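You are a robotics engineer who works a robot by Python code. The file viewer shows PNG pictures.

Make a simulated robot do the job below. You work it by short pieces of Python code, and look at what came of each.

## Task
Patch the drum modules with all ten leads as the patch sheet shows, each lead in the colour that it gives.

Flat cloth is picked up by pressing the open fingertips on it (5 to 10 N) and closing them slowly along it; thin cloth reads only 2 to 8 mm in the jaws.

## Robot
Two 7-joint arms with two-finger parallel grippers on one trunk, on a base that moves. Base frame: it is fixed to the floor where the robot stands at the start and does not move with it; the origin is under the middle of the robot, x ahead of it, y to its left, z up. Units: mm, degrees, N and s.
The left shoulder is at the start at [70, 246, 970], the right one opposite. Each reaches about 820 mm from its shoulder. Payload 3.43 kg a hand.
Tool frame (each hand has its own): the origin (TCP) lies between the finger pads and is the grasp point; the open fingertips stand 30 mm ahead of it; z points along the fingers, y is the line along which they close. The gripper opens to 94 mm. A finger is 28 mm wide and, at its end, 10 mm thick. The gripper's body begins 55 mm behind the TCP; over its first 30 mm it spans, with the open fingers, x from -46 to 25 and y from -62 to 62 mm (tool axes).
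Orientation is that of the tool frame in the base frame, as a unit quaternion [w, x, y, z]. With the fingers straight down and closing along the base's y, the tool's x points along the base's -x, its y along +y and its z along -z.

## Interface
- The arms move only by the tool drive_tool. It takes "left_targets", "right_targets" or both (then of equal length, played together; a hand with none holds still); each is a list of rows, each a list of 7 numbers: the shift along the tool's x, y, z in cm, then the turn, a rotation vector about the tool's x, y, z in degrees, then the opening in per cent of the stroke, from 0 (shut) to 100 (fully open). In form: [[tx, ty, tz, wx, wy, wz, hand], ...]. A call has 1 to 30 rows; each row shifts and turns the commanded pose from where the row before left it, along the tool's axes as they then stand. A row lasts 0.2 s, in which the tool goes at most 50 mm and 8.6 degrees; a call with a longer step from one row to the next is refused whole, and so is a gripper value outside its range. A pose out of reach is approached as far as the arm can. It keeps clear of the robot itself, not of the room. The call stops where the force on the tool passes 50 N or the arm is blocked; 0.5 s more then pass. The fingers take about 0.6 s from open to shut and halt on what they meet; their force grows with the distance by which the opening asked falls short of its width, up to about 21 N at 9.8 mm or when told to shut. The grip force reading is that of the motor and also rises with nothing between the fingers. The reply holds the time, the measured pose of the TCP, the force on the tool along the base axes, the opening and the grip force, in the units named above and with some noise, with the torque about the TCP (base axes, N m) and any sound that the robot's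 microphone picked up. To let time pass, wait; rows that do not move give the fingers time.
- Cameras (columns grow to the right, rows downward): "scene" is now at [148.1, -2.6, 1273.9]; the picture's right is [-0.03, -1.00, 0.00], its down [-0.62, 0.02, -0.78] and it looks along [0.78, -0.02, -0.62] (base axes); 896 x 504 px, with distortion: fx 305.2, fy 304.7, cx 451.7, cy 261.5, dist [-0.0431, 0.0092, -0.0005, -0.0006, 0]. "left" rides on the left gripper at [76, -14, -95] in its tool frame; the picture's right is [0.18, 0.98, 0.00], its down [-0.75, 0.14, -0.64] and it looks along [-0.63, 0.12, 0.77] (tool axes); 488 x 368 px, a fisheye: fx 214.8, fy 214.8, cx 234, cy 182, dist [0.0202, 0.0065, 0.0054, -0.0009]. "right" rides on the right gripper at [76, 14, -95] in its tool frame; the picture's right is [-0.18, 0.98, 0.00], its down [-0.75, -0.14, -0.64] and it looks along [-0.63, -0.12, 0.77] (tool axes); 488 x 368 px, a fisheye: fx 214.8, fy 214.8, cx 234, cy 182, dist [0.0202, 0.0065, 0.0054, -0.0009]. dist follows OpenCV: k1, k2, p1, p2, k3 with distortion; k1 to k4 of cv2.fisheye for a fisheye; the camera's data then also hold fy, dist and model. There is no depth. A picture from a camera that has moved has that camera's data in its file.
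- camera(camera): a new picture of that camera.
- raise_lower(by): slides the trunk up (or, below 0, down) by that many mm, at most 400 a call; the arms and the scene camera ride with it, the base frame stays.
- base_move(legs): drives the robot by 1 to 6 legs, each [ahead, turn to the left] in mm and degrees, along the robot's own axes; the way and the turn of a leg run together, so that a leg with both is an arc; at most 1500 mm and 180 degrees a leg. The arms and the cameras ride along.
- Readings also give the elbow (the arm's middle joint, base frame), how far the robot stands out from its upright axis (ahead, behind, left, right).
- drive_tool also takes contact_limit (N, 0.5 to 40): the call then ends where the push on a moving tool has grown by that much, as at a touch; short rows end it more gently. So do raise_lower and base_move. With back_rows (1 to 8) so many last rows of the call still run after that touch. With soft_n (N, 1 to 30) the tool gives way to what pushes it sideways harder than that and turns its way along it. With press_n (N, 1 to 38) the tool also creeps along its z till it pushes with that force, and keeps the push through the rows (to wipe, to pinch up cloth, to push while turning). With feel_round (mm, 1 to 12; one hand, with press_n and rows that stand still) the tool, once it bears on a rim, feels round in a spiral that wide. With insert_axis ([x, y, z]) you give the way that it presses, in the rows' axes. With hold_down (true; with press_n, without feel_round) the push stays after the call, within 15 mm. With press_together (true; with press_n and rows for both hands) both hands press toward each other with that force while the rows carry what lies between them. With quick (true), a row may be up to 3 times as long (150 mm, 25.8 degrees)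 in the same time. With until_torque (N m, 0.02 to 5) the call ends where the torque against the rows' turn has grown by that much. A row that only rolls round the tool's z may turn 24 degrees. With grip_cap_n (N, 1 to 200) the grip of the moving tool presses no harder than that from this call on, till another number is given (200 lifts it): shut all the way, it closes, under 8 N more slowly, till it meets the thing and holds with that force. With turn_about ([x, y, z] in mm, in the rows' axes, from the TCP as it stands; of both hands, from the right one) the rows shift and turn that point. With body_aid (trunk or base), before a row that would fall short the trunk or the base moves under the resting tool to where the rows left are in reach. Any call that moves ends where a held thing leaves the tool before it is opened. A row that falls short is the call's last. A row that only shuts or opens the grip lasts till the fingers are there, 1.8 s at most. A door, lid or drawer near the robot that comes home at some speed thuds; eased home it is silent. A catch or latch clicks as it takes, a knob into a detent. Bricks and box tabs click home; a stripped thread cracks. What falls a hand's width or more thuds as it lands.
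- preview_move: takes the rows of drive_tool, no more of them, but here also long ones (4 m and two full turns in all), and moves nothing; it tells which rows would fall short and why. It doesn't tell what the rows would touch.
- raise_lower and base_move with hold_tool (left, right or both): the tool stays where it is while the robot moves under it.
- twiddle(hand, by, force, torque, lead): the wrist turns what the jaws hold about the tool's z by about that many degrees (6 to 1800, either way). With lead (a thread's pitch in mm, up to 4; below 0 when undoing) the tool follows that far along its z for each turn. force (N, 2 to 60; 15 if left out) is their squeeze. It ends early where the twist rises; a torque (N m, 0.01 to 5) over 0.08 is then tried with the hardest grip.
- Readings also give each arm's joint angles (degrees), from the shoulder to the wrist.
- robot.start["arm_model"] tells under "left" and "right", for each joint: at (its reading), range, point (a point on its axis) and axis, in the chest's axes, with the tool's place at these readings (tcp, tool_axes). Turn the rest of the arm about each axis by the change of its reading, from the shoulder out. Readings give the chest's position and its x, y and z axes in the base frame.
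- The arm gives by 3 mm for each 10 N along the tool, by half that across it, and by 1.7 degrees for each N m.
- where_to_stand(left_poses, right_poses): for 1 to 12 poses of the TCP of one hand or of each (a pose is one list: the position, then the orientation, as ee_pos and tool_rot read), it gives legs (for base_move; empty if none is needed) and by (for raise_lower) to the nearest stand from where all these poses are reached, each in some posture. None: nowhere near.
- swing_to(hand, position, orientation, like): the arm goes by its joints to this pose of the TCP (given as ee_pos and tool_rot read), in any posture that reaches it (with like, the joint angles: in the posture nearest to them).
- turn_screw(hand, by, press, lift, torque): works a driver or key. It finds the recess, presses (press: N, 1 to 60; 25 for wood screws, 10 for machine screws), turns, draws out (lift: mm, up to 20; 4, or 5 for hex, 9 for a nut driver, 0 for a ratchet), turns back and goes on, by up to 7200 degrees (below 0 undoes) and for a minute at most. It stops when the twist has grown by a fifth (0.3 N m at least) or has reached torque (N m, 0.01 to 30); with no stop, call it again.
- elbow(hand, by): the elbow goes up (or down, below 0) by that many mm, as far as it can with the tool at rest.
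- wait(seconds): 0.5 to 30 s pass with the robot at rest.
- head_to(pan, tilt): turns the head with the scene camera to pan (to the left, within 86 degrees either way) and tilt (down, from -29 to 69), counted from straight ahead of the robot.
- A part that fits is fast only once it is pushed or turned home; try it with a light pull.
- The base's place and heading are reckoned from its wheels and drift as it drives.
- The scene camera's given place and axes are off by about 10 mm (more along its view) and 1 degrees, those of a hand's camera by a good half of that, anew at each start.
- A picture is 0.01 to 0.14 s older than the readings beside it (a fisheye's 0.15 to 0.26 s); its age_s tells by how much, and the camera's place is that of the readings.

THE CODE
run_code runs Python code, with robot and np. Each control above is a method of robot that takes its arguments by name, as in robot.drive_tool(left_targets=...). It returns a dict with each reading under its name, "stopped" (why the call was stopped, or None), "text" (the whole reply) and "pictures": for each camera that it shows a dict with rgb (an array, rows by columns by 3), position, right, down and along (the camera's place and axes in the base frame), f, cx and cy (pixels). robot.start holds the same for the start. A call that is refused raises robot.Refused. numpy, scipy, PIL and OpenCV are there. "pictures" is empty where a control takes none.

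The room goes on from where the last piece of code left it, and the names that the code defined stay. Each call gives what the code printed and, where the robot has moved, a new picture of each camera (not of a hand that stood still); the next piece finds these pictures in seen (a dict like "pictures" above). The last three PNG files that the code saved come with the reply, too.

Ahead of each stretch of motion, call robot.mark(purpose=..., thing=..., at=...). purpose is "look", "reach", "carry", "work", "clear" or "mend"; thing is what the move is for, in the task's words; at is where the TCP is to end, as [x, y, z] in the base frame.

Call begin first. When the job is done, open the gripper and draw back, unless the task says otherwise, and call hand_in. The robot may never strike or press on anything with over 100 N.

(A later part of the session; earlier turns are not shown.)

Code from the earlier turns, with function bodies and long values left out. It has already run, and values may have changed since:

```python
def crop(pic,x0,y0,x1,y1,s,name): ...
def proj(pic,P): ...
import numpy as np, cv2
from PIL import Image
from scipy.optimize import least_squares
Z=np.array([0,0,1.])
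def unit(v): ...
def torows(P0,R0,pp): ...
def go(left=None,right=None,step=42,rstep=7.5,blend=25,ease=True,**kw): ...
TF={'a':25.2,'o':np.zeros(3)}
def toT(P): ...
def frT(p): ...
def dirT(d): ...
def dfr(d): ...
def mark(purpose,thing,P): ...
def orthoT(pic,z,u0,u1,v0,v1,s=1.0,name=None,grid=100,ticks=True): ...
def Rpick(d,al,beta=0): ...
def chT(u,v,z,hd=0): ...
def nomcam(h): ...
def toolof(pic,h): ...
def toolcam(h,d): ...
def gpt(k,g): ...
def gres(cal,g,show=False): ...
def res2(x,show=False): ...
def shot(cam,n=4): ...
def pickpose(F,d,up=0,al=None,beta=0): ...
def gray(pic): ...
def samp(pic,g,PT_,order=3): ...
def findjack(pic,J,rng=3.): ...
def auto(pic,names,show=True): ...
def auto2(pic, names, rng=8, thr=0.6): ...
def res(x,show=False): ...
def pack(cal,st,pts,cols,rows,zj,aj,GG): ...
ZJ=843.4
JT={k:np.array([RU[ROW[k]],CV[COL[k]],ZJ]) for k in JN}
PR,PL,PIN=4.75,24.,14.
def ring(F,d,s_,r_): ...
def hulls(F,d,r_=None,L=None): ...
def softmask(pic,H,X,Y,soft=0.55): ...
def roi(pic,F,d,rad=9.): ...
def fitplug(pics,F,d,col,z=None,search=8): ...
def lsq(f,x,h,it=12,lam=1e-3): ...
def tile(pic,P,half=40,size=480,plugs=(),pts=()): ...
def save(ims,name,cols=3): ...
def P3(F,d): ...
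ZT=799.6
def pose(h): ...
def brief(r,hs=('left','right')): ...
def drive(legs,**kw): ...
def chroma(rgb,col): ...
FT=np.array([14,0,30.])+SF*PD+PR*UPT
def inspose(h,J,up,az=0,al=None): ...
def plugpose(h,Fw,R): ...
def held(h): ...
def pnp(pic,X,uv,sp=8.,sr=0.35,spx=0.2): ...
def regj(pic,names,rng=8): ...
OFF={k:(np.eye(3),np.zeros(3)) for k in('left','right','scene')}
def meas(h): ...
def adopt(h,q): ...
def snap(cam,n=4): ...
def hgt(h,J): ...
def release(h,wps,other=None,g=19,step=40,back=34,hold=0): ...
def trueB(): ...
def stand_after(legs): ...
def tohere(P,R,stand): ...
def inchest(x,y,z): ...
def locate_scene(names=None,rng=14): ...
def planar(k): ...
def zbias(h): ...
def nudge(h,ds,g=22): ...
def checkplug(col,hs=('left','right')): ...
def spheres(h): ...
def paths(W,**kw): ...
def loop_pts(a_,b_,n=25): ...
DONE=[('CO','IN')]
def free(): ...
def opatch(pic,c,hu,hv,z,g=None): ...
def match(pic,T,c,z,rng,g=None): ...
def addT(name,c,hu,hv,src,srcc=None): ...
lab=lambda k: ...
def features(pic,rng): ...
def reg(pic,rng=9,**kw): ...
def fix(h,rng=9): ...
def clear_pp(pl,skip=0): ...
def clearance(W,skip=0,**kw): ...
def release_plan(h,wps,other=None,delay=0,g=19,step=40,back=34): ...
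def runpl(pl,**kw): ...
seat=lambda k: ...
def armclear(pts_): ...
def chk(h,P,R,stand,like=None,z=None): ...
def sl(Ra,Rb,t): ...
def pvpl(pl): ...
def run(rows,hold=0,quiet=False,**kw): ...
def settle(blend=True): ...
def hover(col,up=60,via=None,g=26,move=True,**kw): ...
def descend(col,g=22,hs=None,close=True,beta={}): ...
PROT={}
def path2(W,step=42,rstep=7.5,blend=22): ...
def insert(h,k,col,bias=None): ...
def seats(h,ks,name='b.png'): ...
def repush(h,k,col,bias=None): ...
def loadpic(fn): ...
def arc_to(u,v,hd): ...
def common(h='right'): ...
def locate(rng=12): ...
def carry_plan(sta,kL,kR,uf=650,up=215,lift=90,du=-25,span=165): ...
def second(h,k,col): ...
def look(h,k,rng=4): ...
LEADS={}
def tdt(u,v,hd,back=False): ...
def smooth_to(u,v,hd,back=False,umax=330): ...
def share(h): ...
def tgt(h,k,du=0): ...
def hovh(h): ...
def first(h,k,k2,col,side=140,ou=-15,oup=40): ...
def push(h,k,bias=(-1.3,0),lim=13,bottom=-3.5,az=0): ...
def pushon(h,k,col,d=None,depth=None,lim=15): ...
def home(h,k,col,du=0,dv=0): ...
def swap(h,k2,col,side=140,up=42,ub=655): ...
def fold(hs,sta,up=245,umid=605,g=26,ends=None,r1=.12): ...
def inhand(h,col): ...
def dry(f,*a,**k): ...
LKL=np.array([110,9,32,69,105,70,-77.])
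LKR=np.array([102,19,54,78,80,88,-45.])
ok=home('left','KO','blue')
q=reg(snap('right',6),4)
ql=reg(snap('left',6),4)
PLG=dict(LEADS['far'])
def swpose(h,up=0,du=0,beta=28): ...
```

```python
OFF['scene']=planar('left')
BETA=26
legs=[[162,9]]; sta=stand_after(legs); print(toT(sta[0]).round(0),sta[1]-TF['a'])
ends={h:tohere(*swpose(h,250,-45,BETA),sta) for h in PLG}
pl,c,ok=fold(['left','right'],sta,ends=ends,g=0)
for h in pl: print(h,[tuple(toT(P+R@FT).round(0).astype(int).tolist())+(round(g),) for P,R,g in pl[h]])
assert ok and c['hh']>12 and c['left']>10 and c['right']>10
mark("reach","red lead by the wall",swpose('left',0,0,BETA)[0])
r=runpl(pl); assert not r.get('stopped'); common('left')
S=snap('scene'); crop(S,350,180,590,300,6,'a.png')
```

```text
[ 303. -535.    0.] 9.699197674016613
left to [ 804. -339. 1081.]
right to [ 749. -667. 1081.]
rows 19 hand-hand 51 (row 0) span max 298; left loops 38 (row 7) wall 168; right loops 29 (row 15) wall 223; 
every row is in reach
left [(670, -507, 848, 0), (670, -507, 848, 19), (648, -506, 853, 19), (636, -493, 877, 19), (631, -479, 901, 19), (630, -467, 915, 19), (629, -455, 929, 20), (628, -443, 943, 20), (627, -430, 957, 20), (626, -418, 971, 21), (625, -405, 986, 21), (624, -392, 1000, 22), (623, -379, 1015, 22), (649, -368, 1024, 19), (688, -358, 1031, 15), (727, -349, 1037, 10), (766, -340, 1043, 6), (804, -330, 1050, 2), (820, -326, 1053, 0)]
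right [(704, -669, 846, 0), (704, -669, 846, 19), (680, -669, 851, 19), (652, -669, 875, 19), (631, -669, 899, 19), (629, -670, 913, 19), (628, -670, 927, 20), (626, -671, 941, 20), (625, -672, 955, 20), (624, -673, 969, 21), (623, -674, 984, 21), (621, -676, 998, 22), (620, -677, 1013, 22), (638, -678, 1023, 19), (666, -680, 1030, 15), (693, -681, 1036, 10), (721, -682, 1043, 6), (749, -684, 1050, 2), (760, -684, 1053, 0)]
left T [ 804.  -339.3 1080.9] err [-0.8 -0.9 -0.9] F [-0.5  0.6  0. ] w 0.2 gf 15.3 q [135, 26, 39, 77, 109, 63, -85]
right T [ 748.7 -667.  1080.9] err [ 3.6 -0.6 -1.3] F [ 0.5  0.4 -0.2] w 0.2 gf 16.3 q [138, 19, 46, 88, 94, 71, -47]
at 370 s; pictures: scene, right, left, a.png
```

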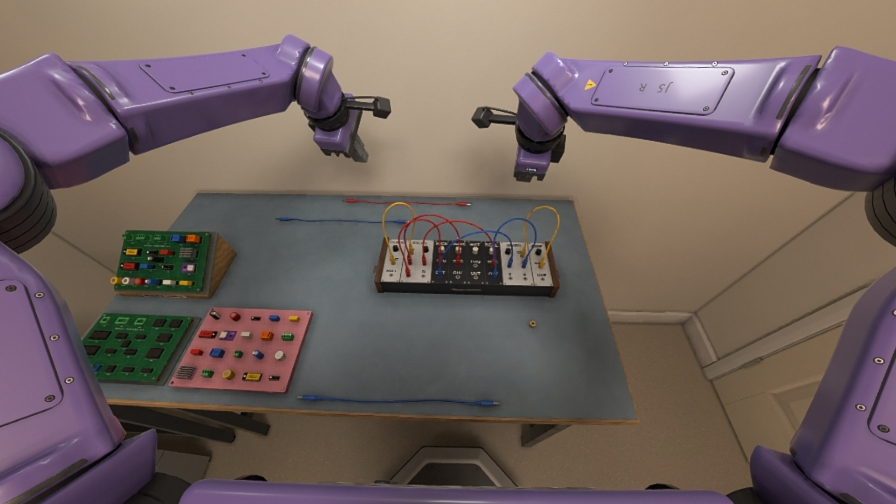

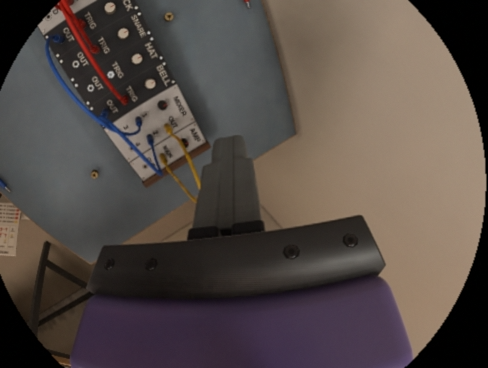

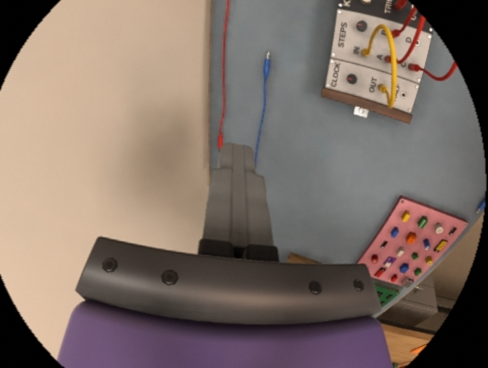

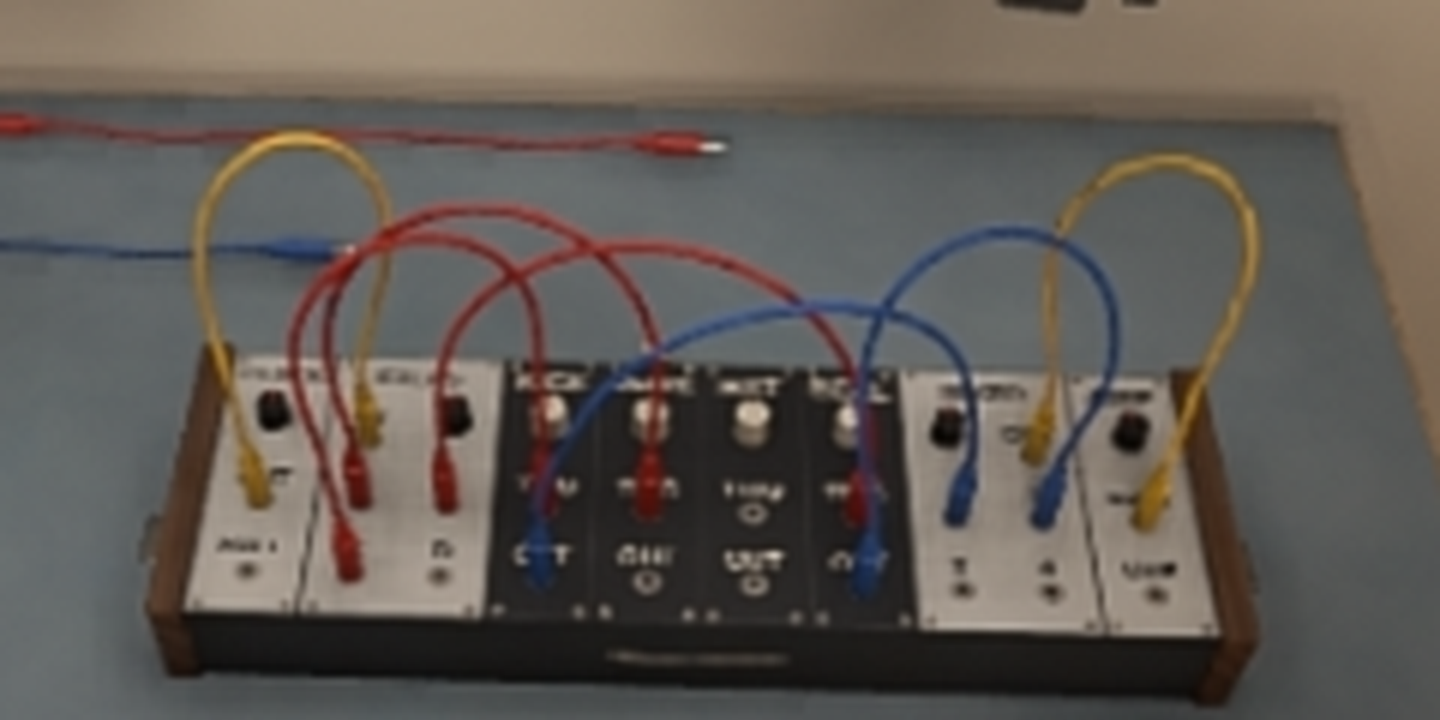

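```python
r=drive(legs); assert not r.get('stopped'); q=locate(18)
print(toT(trueB()[0]).round(0),trueB()[1]-TF['a'])
for h in PLG: print(h,toT(pose(h)[0]).round(0),toT(swpose(h,45,-6,BETA)[0]).round(0))
W={h:[(*swpose(h,130,-10,BETA),0),(*swpose(h,45,-6,BETA),0)] for h in PLG}; pl=path2(W); c=clear_pp(pl); ok=pvpl(pl)
assert ok and c['right']>15 and q.get('n',0)>=4
r=runpl(pl); hover('r',move=False)
```

```text
base T [ 305.5 -535.8    0. ] hd 8.6 chest z 1126.0 out [686.0, 272.0, 432.0, 400.0]
left T [ 922.8 -230.4 1082.7] err [] F [-0.8 -0.4  1.5] w 0.2 gf 14.2 q [135, 25, 40, 76, 109, 64, -85]
right T [ 918.8 -561.9 1082.3] err [] F [ 0.1 -0.7 -0.2] w 0.2 gf 16.8 q [138, 19, 46, 88, 94, 71, -47]
  reg scene [ 6.26  1.81 -0.67  0.01  0.06  0.07] n 17 rms 0.10 lHALF lD lM4 lCUE lM3 lHT lSO lHO CLOCK HALF D SO HT HO M3 M4 CUE | out []
[ 309. -532.    0.] 9.467064248277378
left [ 929. -228. 1083.] [ 963. -224.  876.]
right [ 925. -560. 1082.] [ 960. -556.  876.]
rows 7 hand-hand 112 (row 0) span max 298; left loops 195 (row 6) wall 9; right loops 126 (row 6) wall 12; 
every row is in reach
left T [ 963.1 -223.6  875.9] err [-0.6 -3.3 -2. ] F [-0.7 -0.6  0.7] w 0.2 gf 15.4 q [110, 20, 38, 68, 106, 41, -74]
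right T [ 959.8 -555.9  875.9] err [-0.7 -2.2 -0.7] F [-0.9 -0.3  0. ] w 0.2 gf 16.1 q [114, 14, 40, 82, 82, 51, -28]
  resync left [-0.6 -3.8 -2.2] 0.3
left [ 968.25 -208.27] moved [2.5 2.3] {'r': np.float64(4.69), 'rms': 0.071, 'yaw': np.float64(90.5)}
right [ 964.89 -568.29] moved [2.5 0.6] {'r': np.float64(4.74), 'rms': 0.067, 'yaw': np.float64(-91.0)}
at 375 s; pictures: scene, right, left, a.png
```

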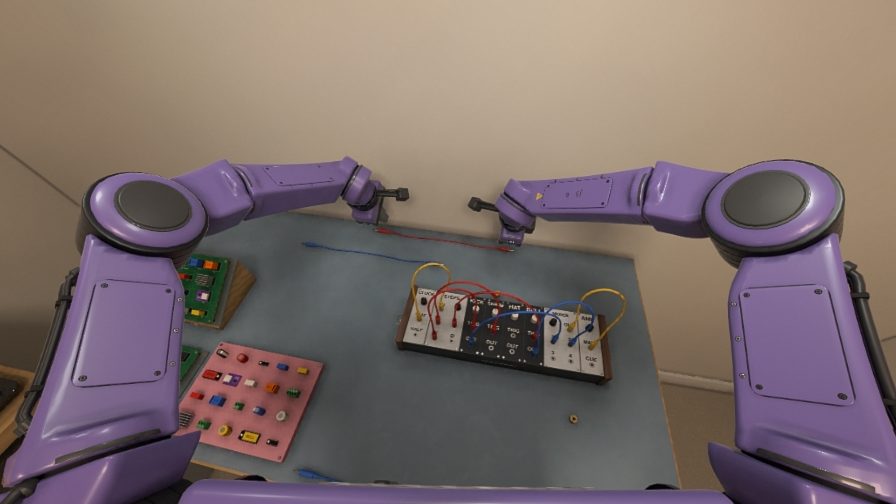

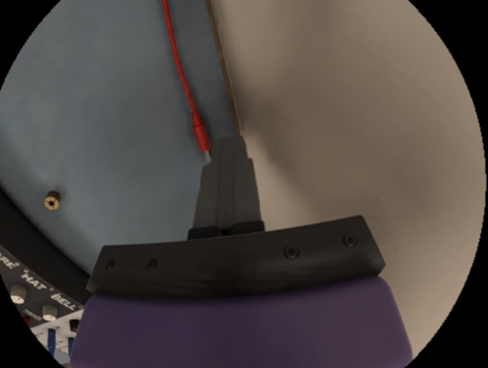

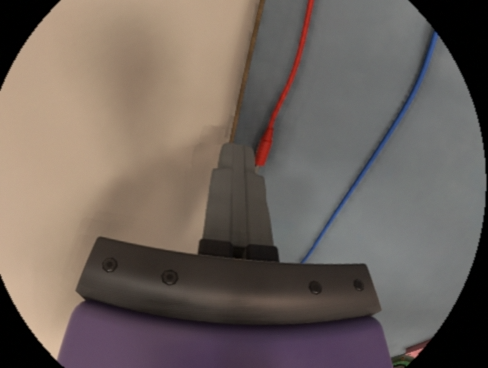

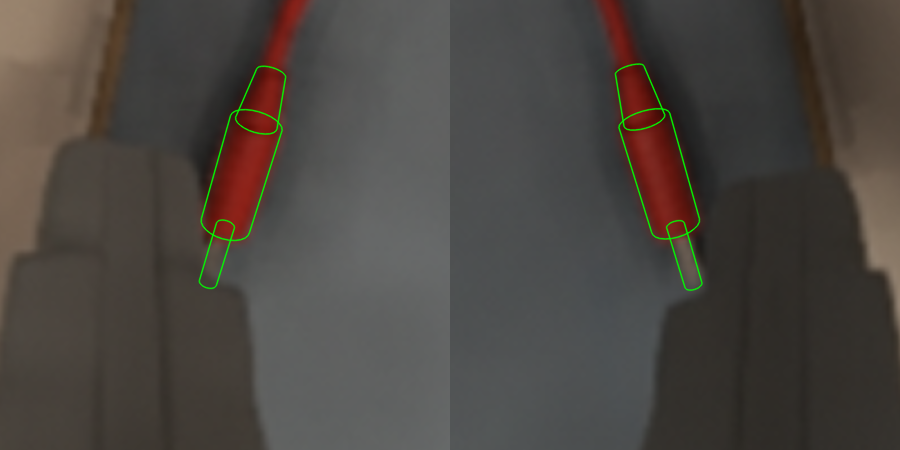

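```python
mark("reach","red lead by the wall",swpose('left',0,0,BETA)[0])
zb={h:zbias(h) for h in PLG}; print(zb)
go(**{h:[(*swpose(h,12+zb[h],-0.5,BETA),0)] for h in PLG},step=22,quiet=True)
r=run({h:torows(*pose(h),[(*swpose(h,u_+zb[h],-0.5,BETA),0) for u_ in(8,4,1,-1)]) for h in PLG},hold=2,contact_limit=6)
ims=[]
for h in PLG:
    pic=snap(h); F2,d2,info=fitplug(pic,*PLG[h],'r',z=ZT+PR+zbias(h),search=5); print(h,F2,info, 'corner z', toT(meas(h)[0]-(swpose(h,0,0,BETA)[0]-frT([0,0,0])))[2].round(1)); ims.append(tile(pic,P3(F2,d2)[0],50,450,[P3(F2,d2)]))
save(ims,'a.png')
```

```text
{'left': np.float64(0.0), 'right': np.float64(0.0)}
left T [ 971.1 -221.3  829.9] err [-0.6  2.5  1.9] F [ 0.1 -0.   0.1] w 0.2 gf 14.9 q [103, 19, 38, 61, 106, 39, -75]
right T [ 967.7 -555.3  829.9] err [ 1.3 -0.3  1.2] F [1.3 1.5 3.2] w 0.2 gf 16.8 q [108, 11, 38, 76, 82, 47, -26]
left [ 966.72 -218.28] {'r': np.float64(3.06), 'rms': 0.227, 'yaw': np.float64(93.3)} corner z 0.9
right [ 962.28 -560.8 ] {'r': np.float64(2.57), 'rms': 0.262, 'yaw': np.float64(-92.9)} corner z 0.2
at 377 s; pictures: scene, right, left, a.png
```

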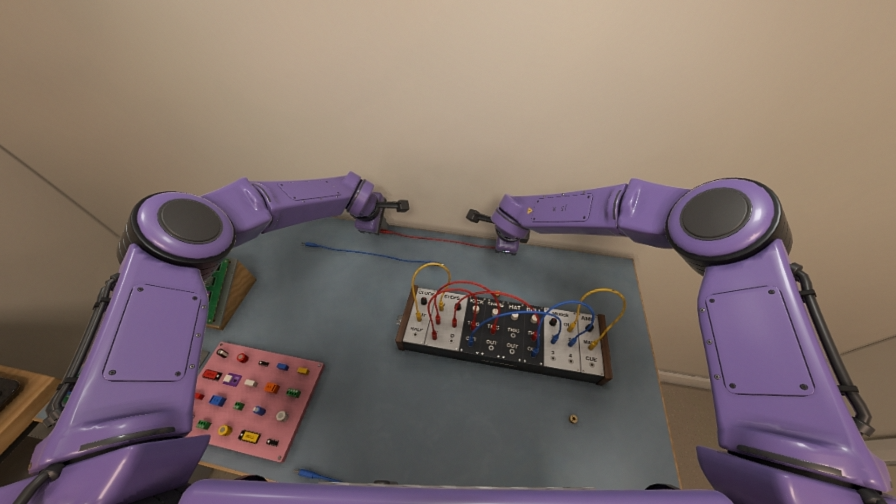

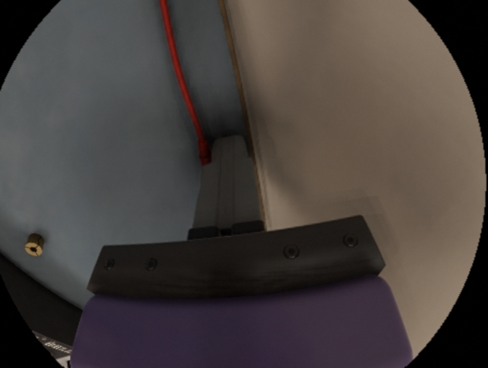

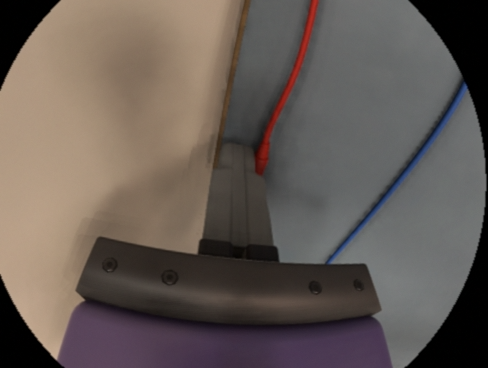

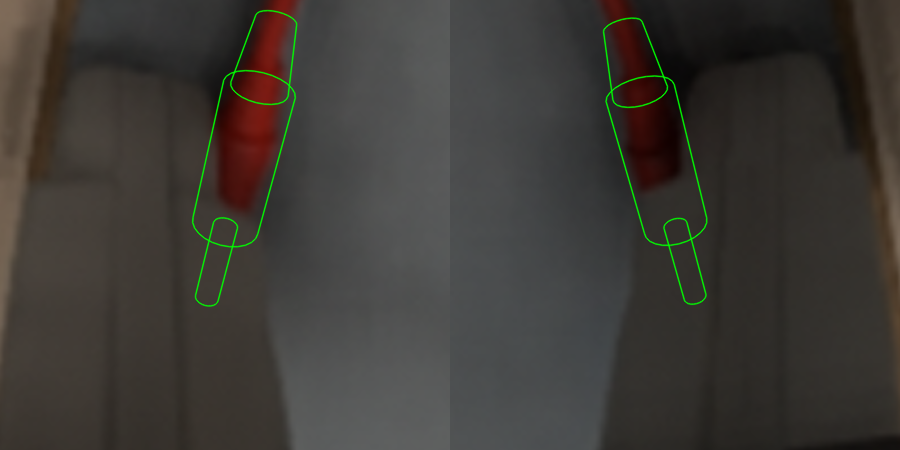

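```python
DU={'left':-49,'right':-46}; UP={'left':-1.0,'right':0.0}
mark("work","red lead, swept away from the wall",swpose('left',0,DU['left'],BETA)[0])
r=run({h:torows(*pose(h),[(*swpose(h,UP[h],DU[h]*t,BETA),0) for t in(.05,.2,.4,.6,.8,.94,1)]) for h in PLG},contact_limit=12)
save([tile(snap(h),pose(h)[0]+pose(h)[1]@[0,0,30],60,450) for h in PLG],'a.png')
```

```text
left T [ 922.6 -221.3  829.9] err [0.6 3.7 1.2] F [ 3.2 -1.3  2.6] w 0.2 gf 15.5 q [112, 22, 31, 78, 100, 32, -60]
right T [ 922.2 -555.3  830.9] err [ 0.8  0.2 -0. ] F [ 3.3 -0.6  2.6] w 0.2 gf 16.3 q [114, 12, 36, 89, 75, 46, -14]
at 380 s; pictures: scene, right, left, a.png
```

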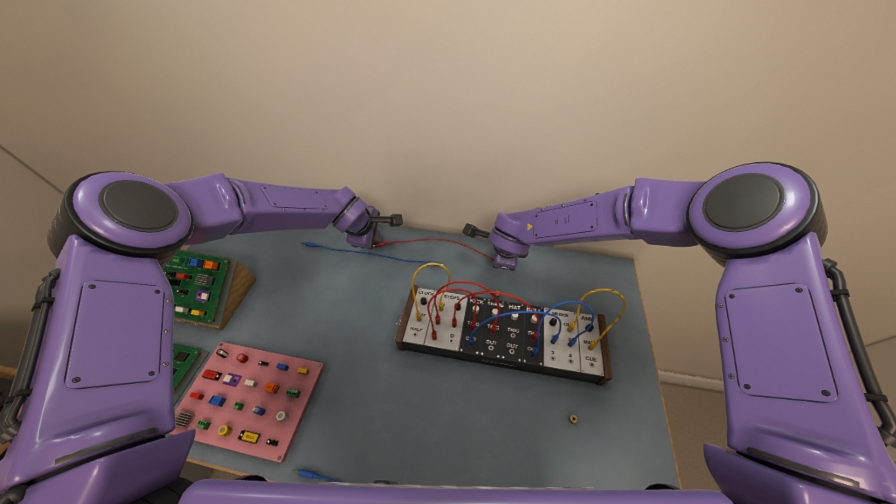

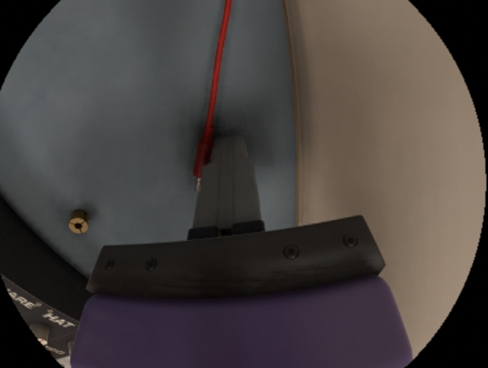

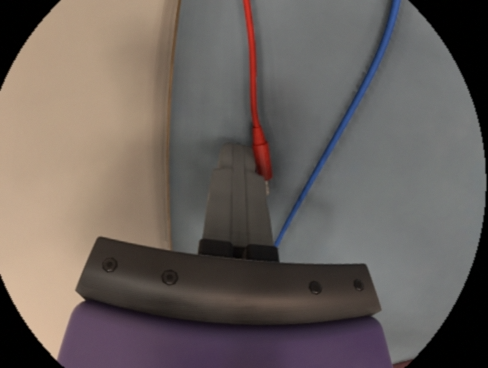

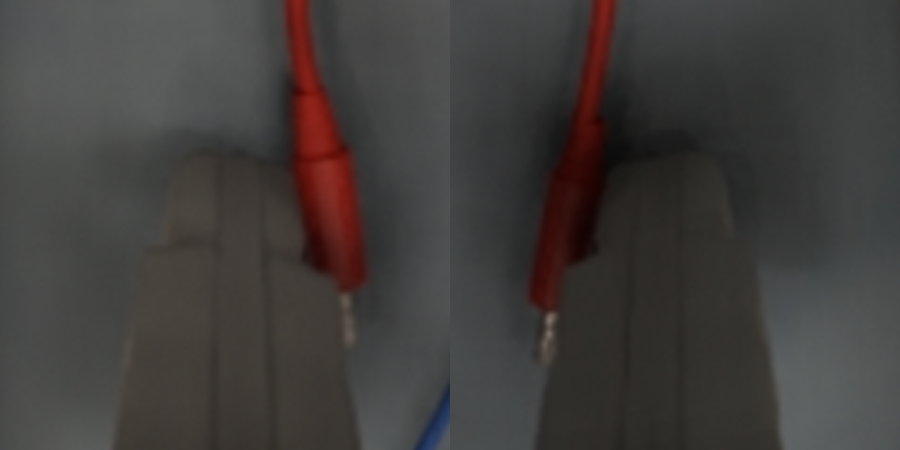

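```python
ims=[]; NEW={}
for h in PLG:
    sg=1 if h=='left' else -1; pic=snap(h)
    F0=PLG[h][0]+[DU[h]-5,-sg*5]; F2,d2,info=fitplug(pic,F0,unit(np.array([-.35,sg*1.])),'r',z=ZT+PR,search=10); print(h,F2,d2,info); NEW[h]=(F2,d2)
    ims.append(tile(pic,P3(F2,d2)[0],50,450,[P3(F2,d2)]))
save(ims,'a.png')
S=snap('scene'); orthoT(snap('left'),ZT+2,850,1010,-420,-150,4,'b.png',grid=20)
for h in NEW:
    P,R=pickpose(*NEW[h],0); sp=spheres(h); print(h,toT(P).round(0),(1003-toT(sp[:,:3]@R.T+P)[:,0]-sp[:,3]).round(0))
```

```text
left [ 913.54 -223.19] [-0.44  0.9 ] {'r': np.float64(4.45), 'rms': 0.11, 'yaw': np.float64(116.0)}
right [ 910.09 -557.71] [-0.48 -0.88] {'r': np.float64(3.94), 'rms': 0.176, 'yaw': np.float64(-118.5)}
left [ 923. -243.  832.] [60. 70. 53. 68. 50. 64. 22. 47. 72. 17. 42. 67. 60. 26. 20.  7. -5. 20.]
right [ 921. -538.  832.] [73. 63. 70. 56. 67. 53. 73. 49. 24. 69. 44. 19. 63. 27. 21.  8. -6. 20.]
at 380 s; pictures: a.png, b.png
```

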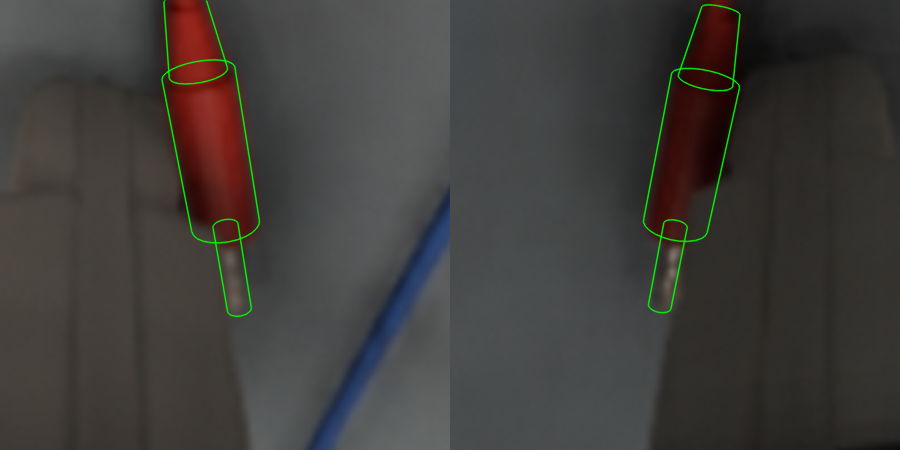

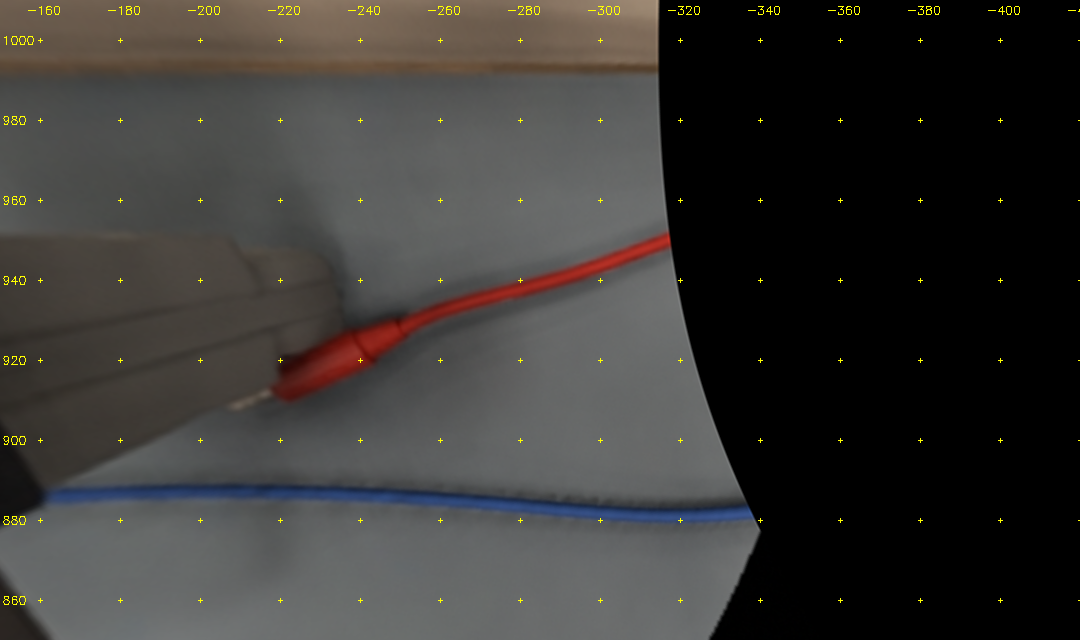

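```python
def pseudo(F,d,h,ymax=15):
    sg=1 if h=='left' else -1; y=np.degrees(np.arctan2(-d[0],sg*d[1])); y2=np.radians(np.clip(y,-ymax,ymax)); d2=np.array([-np.sin(y2),sg*np.cos(y2)])
    return F-13*d+13*d2,d2
PS={h:pseudo(*NEW[h],h) for h in NEW}
W={h:[(pose(h)[0]+dfr([4,0,0])+14*Z,pose(h)[1],0),(*pickpose(*PS[h],50),28)] for h in PS}
pl=path2(W,step=30,blend=8); c=clear_pp(pl); ok=pvpl(pl)
assert ok and c['hh']>10
mark("reach","red lead",pickpose(*PS['left'],0)[0])
r=runpl(pl); PLG=dict(NEW); hover('r',move=False)
```

```text
rows 6 hand-hand 48 (row 5) span max 299; left loops 169 (row 0) wall 12; right loops 89 (row 0) wall 15; 
every row is in reach
left T [ 921.6 -243.8  881.9] err [0.4 3.2 1.2] F [-0.2  0.2 -1.2] w 26.0 gf 0.0 q [106, 4, 31, 46, 110, 86, -84]
right T [ 918.7 -537.4  881.9] err [ 0.7 -0.3 -1.9] F [-0.   0.4 -0.6] w 26.0 gf 0.1 q [107, 1, 42, 55, 102, 91, -54]
left [ 909.43 -221.42] moved [-4.1  1.8] {'r': np.float64(4.62), 'rms': 0.089, 'yaw': np.float64(116.1)}
right [ 904.53 -555.33] moved [-5.6  2.4] {'r': np.float64(4.58), 'rms': 0.079, 'yaw': np.float64(-123.8)}
at 382 s; pictures: scene, right, left, a.png
```

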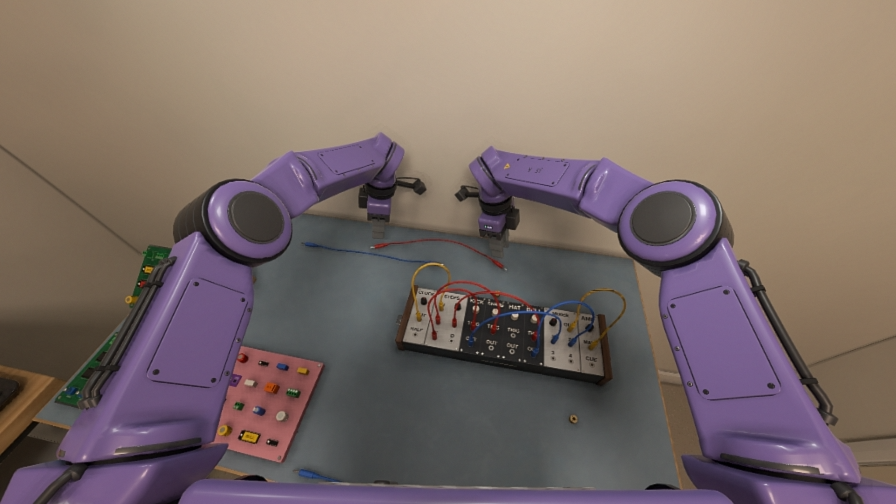

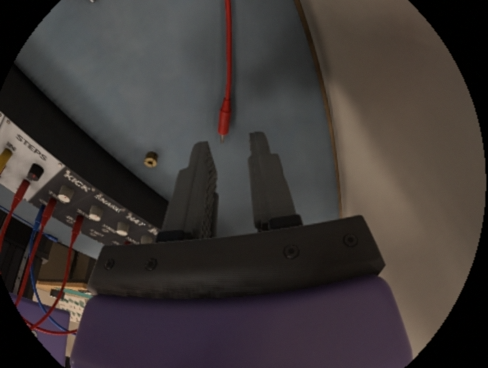

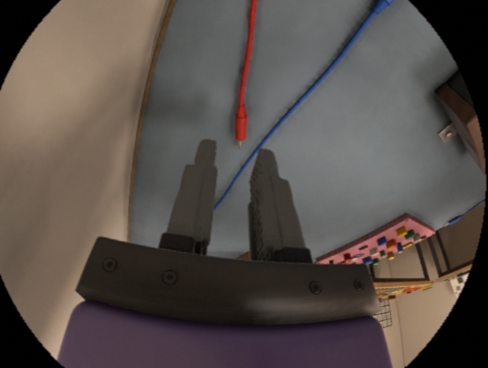

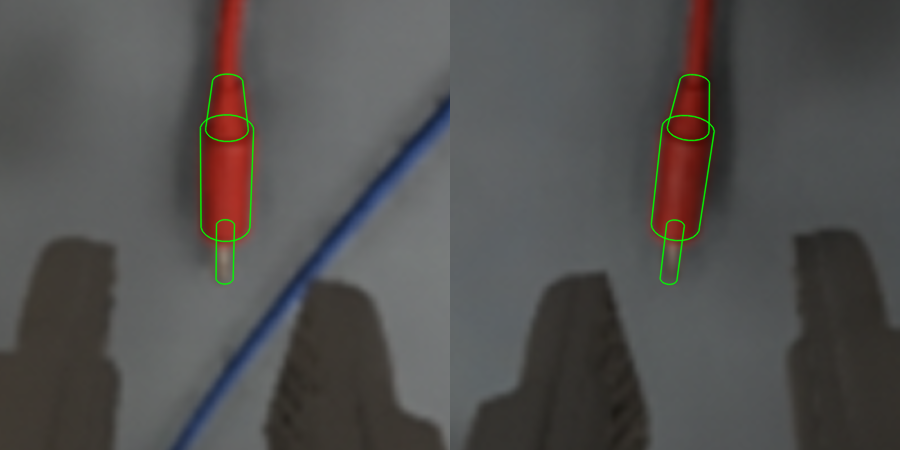

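```python
TRUE=dict(PLG); PLG={'left':pseudo(*TRUE['left'],'left',19),'right':pseudo(*TRUE['right'],'right',21)}
for h in PLG:
    P,R=pickpose(*PLG[h],0); sp=spheres(h); print(h,toT(P).round(0),(1003-toT(sp[:,:3]@R.T+P)[:,0]-sp[:,3]).min().round(0))
mark("reach","red lead",pickpose(*PLG['left'],0)[0])
ok=descend('r',g=24,close=False)
```

```text
left [ 918. -242.  832.] 11.0
right [ 915. -536.  832.] 11.0
left Fz 3.0 corner z 800.2 plug in tool [-12.6   2.   30.8] {'r': np.float64(4.14), 'rms': 0.148, 'yaw': np.float64(116.4)}
right Fz 5.9 corner z 800.6 plug in tool [-13.   -2.   30.9] {'r': np.float64(4.24), 'rms': 0.125, 'yaw': np.float64(-124.2)}
NOT CLOSED
at 385 s; pictures: scene, right, left, a.png
```

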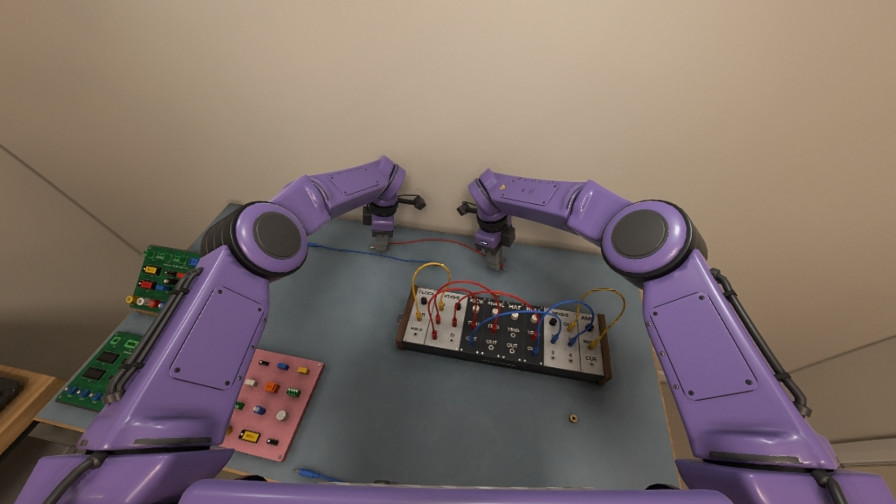

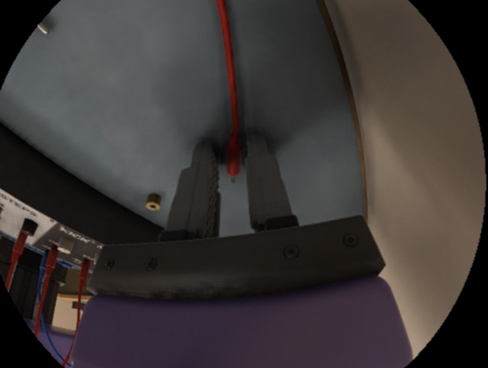

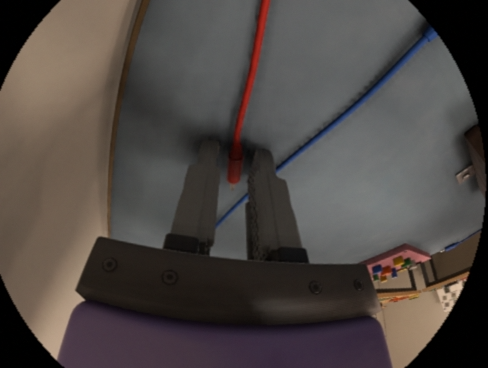

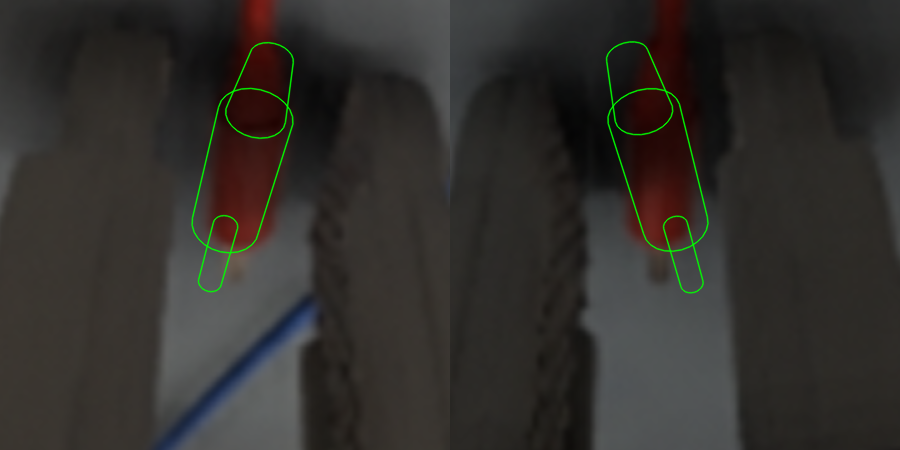

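```python
r=run({h:[[0,0,0,0,0,0,0]] for h in PLG}); PROT.update(left=-0.4,right=-0.2)
legs=[[-168,-9.5]]; sta=stand_after(legs); print(toT(sta[0]).round(0),sta[1]-TF['a'],JT['D'],JT['HT'])
W=carry_plan(sta,'D','HT',uf=650,du=-30,up=205); pl=path2(W); c=clear_pp(pl); print(pvpl(pl))
chk('left',*inspose('left',JT['D'],0),sta); chk('right',*inspose('right',JT['HT'],0),sta)
save([tile(snap(h),held(h)[0],45,450,[held(h)]) for h in PLG],'a.png')
```

```text
left T [ 918.2 -241.8  830.4] err [1.5 3.7 2.5] F [-0.7  0.4  2.9] w 8.9 gf 21.3 q [98, 3, 31, 41, 110, 83, -80]
right T [ 915.1 -535.9  830.4] err [-0.9 -0.3  2.4] F [-1.5 -0.3  4. ] w 8.9 gf 21.2 q [100, 0, 42, 52, 102, 87, -47]
[ 141. -546.    0.] -0.0329357517225084 [ 672.17 -469.15  843.4 ] [ 706.17 -589.28  843.4 ]
left [ 767. -355. 1070.]
right [ 794. -518. 1070.]
rows 19 hand-hand 49 (row 1) span max 270; left loops 47 (row 16) wall 16; right loops 44 (row 18) wall 15; 
every row is in reach
True
   left [ 92.  23.  47. 118. -41. 113.  92.] err 0.0 elbow [ 488. -209. 1114.] wrist [ 459. -469.  904.] forearm clear 164
   right [ 92.  16.  50. 109. -34. 107.  94.] err 0.0 elbow [ 496. -851. 1115.] wrist [ 493. -589.  904.] forearm clear 132
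at 386 s; pictures: scene, right, left, a.png
```

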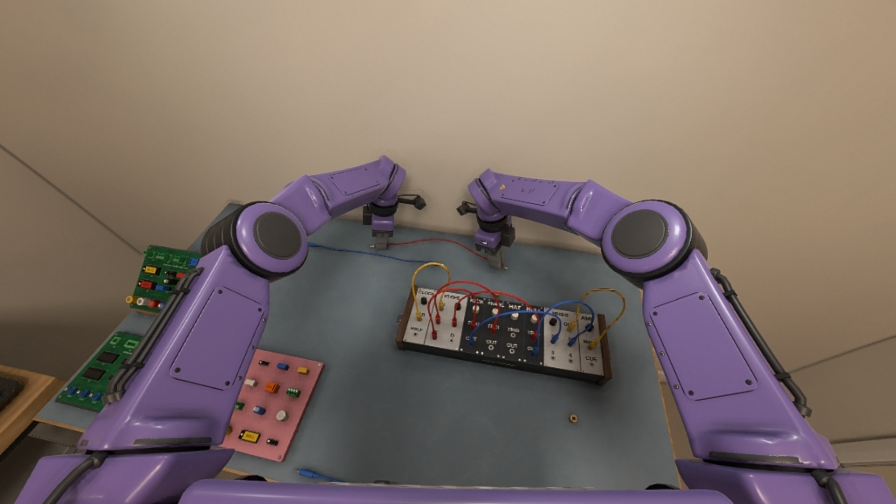

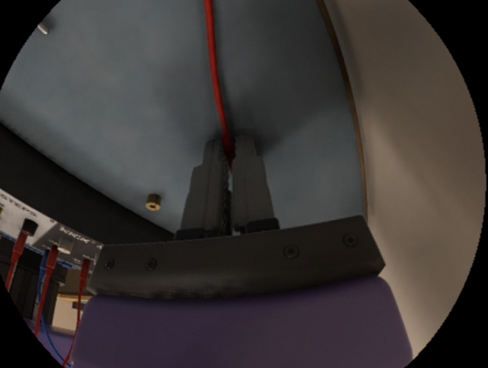

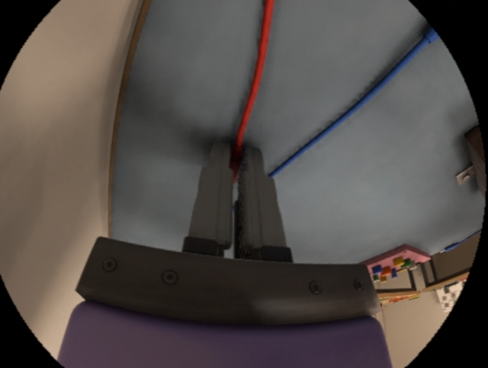

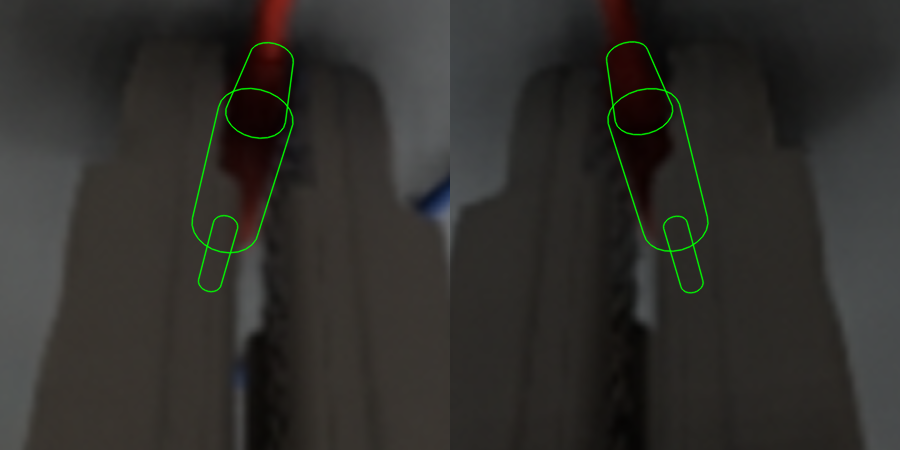

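```python
S_far=reg(snap('scene',6),4)
mark("carry","red lead to STEPS D and HAT TRIG",inspose('right',[650,-612,ZJ],205)[0])
r=runpl(pl); assert not r.get('stopped')
r=drive(legs); settle(); q=fix('left',16)
if q is not None and q['n']>=3: share('left')
S_near=snap('scene',6); qs=reg(S_near,6)
for h in('left','right'): print(h,toT(held(h)[0]).round(1))
save([tile(snap(h),held(h)[0],45,450,[held(h)]) for h in PLG],'a.png')
crop(S_far,390,250,640,390,6,'b.png')
```

```text
reg scene [ 0.11 -0.01 -0.73 -0.03 -0.04 -0.02] n 18 rms 0.10 lHALF lD lM4 lCUE lM3 lHT lSO lHO CLOCK MIXER HALF D SO HT HO M3 M4 CUE | out []
left T [ 766.7 -354.9 1069.9] err [0.5 1.5 1. ] F [-0.4  0.1  0.2] w 8.9 gf 21.4 q [149, 20, 40, 141, 6, 88, 112]
right T [ 794.  -517.6 1069.9] err [-0.6 -0.   0.5] F [0.3 0.5 0.8] w 8.9 gf 21.1 q [148, 10, 45, 136, 14, 89, 114]
base T [ 137.1 -549.4    0. ] hd -0.5 chest z 1124.7 out [514.0, 272.0, 402.0, 355.0]
left T [ 619.6 -443.  1071.2] err [] F [ 0.6  0.1 -0.3] w 8.9 gf 21.1 q [149, 20, 40, 141, 6, 89, 112]
right T [ 619.5 -608.6 1071.4] err [] F [-0.6  0.5  0.2] w 8.9 gf 21.0 q [148, 10, 45, 136, 14, 89, 114]
  reg left [-4.82 -0.55 -1.68  0.28 -0.    0.05] n 5 rms 0.09 lM3 lHO M3 M4 CUE | out []
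too few ['lSO']
left [ 642.3 -444.1 1048.8]
right [ 643.8 -608.1 1049. ]
at 393 s; pictures: scene, right, left, a.png, b.png
```

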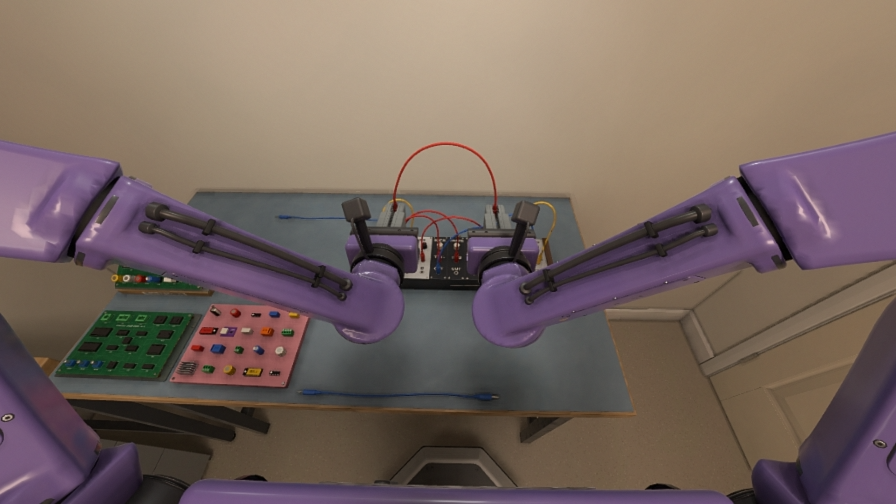

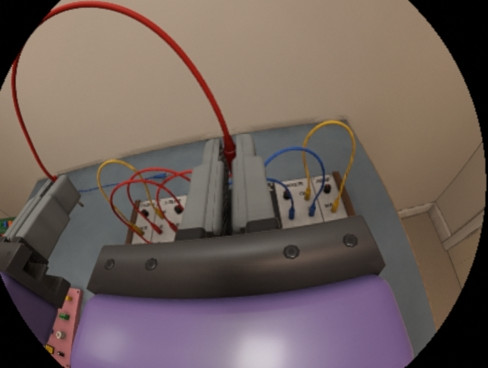

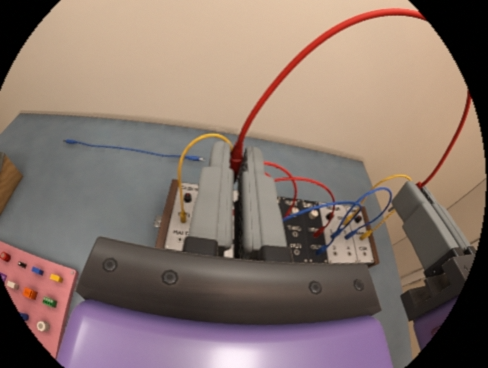

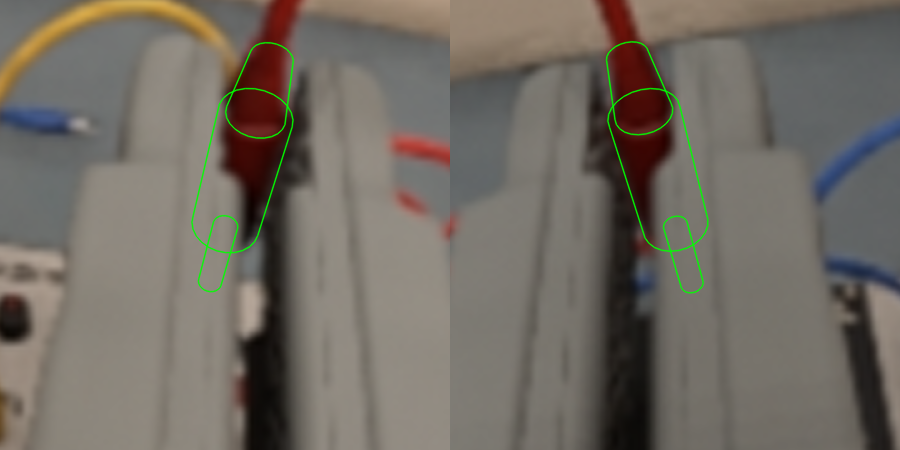

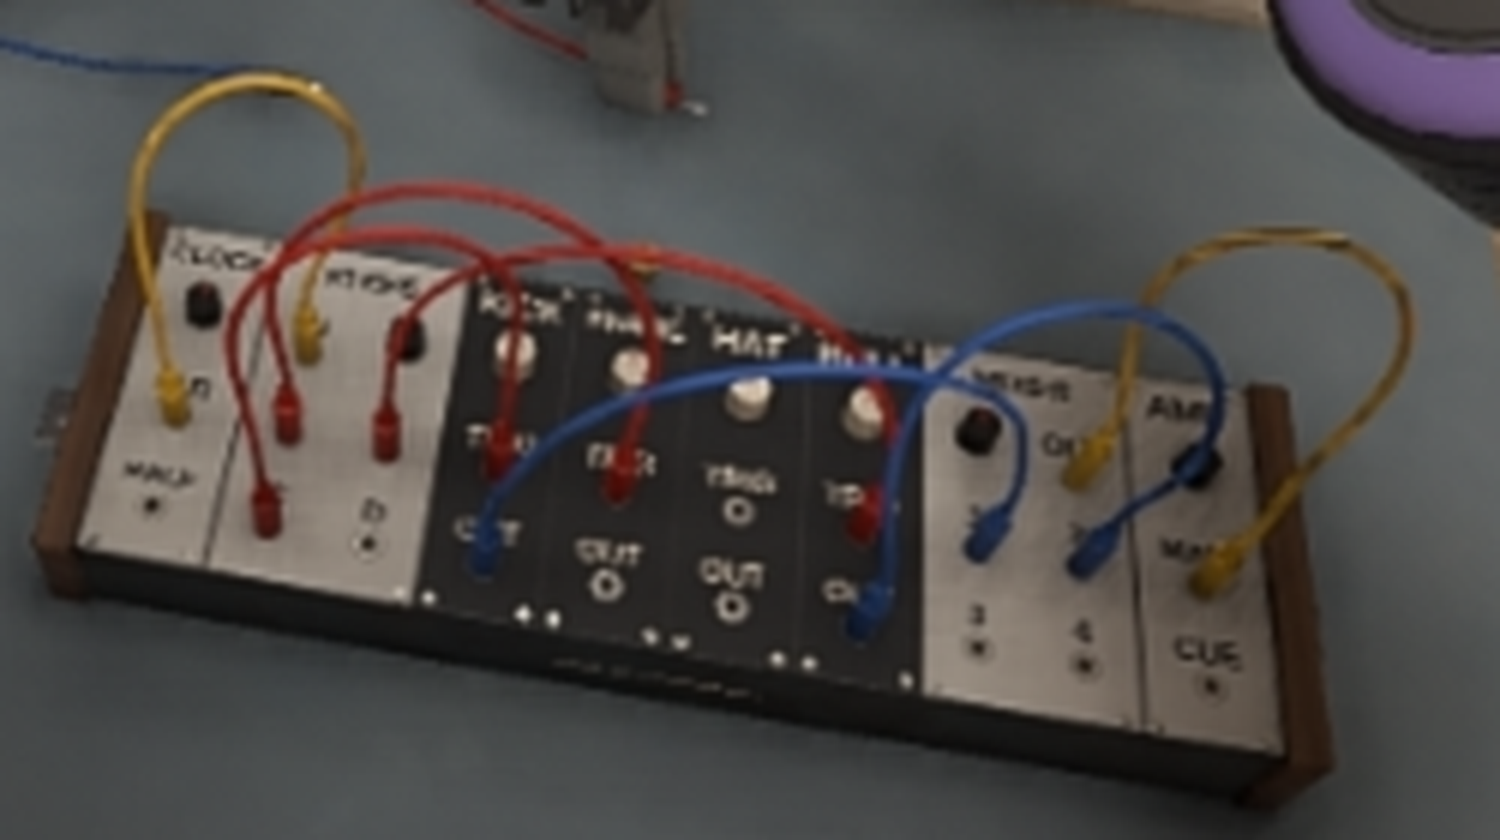

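```python
def overlay(pic,x0,y0,x1,y1,s,lp=None):
    im=cv2.resize(pic['rgb'][y0:y1,x0:x1],None,fx=s,fy=s,interpolation=cv2.INTER_CUBIC)
    for d in DONE:
        for p_ in proj(pic,frT((lp or loop_pts)(*d))): cv2.circle(im,(int((p_[0]-x0+.5)*s),int((p_[1]-y0+.5)*s)),2,(0,255,0),-1)
    return im
Image.fromarray(overlay(S_far,390,250,640,390,6)).save('a.png')
Image.fromarray(overlay(q,160,120,420,280,6)).save('b.png')
```

```text
at 393 s; pictures: a.png, b.png
```

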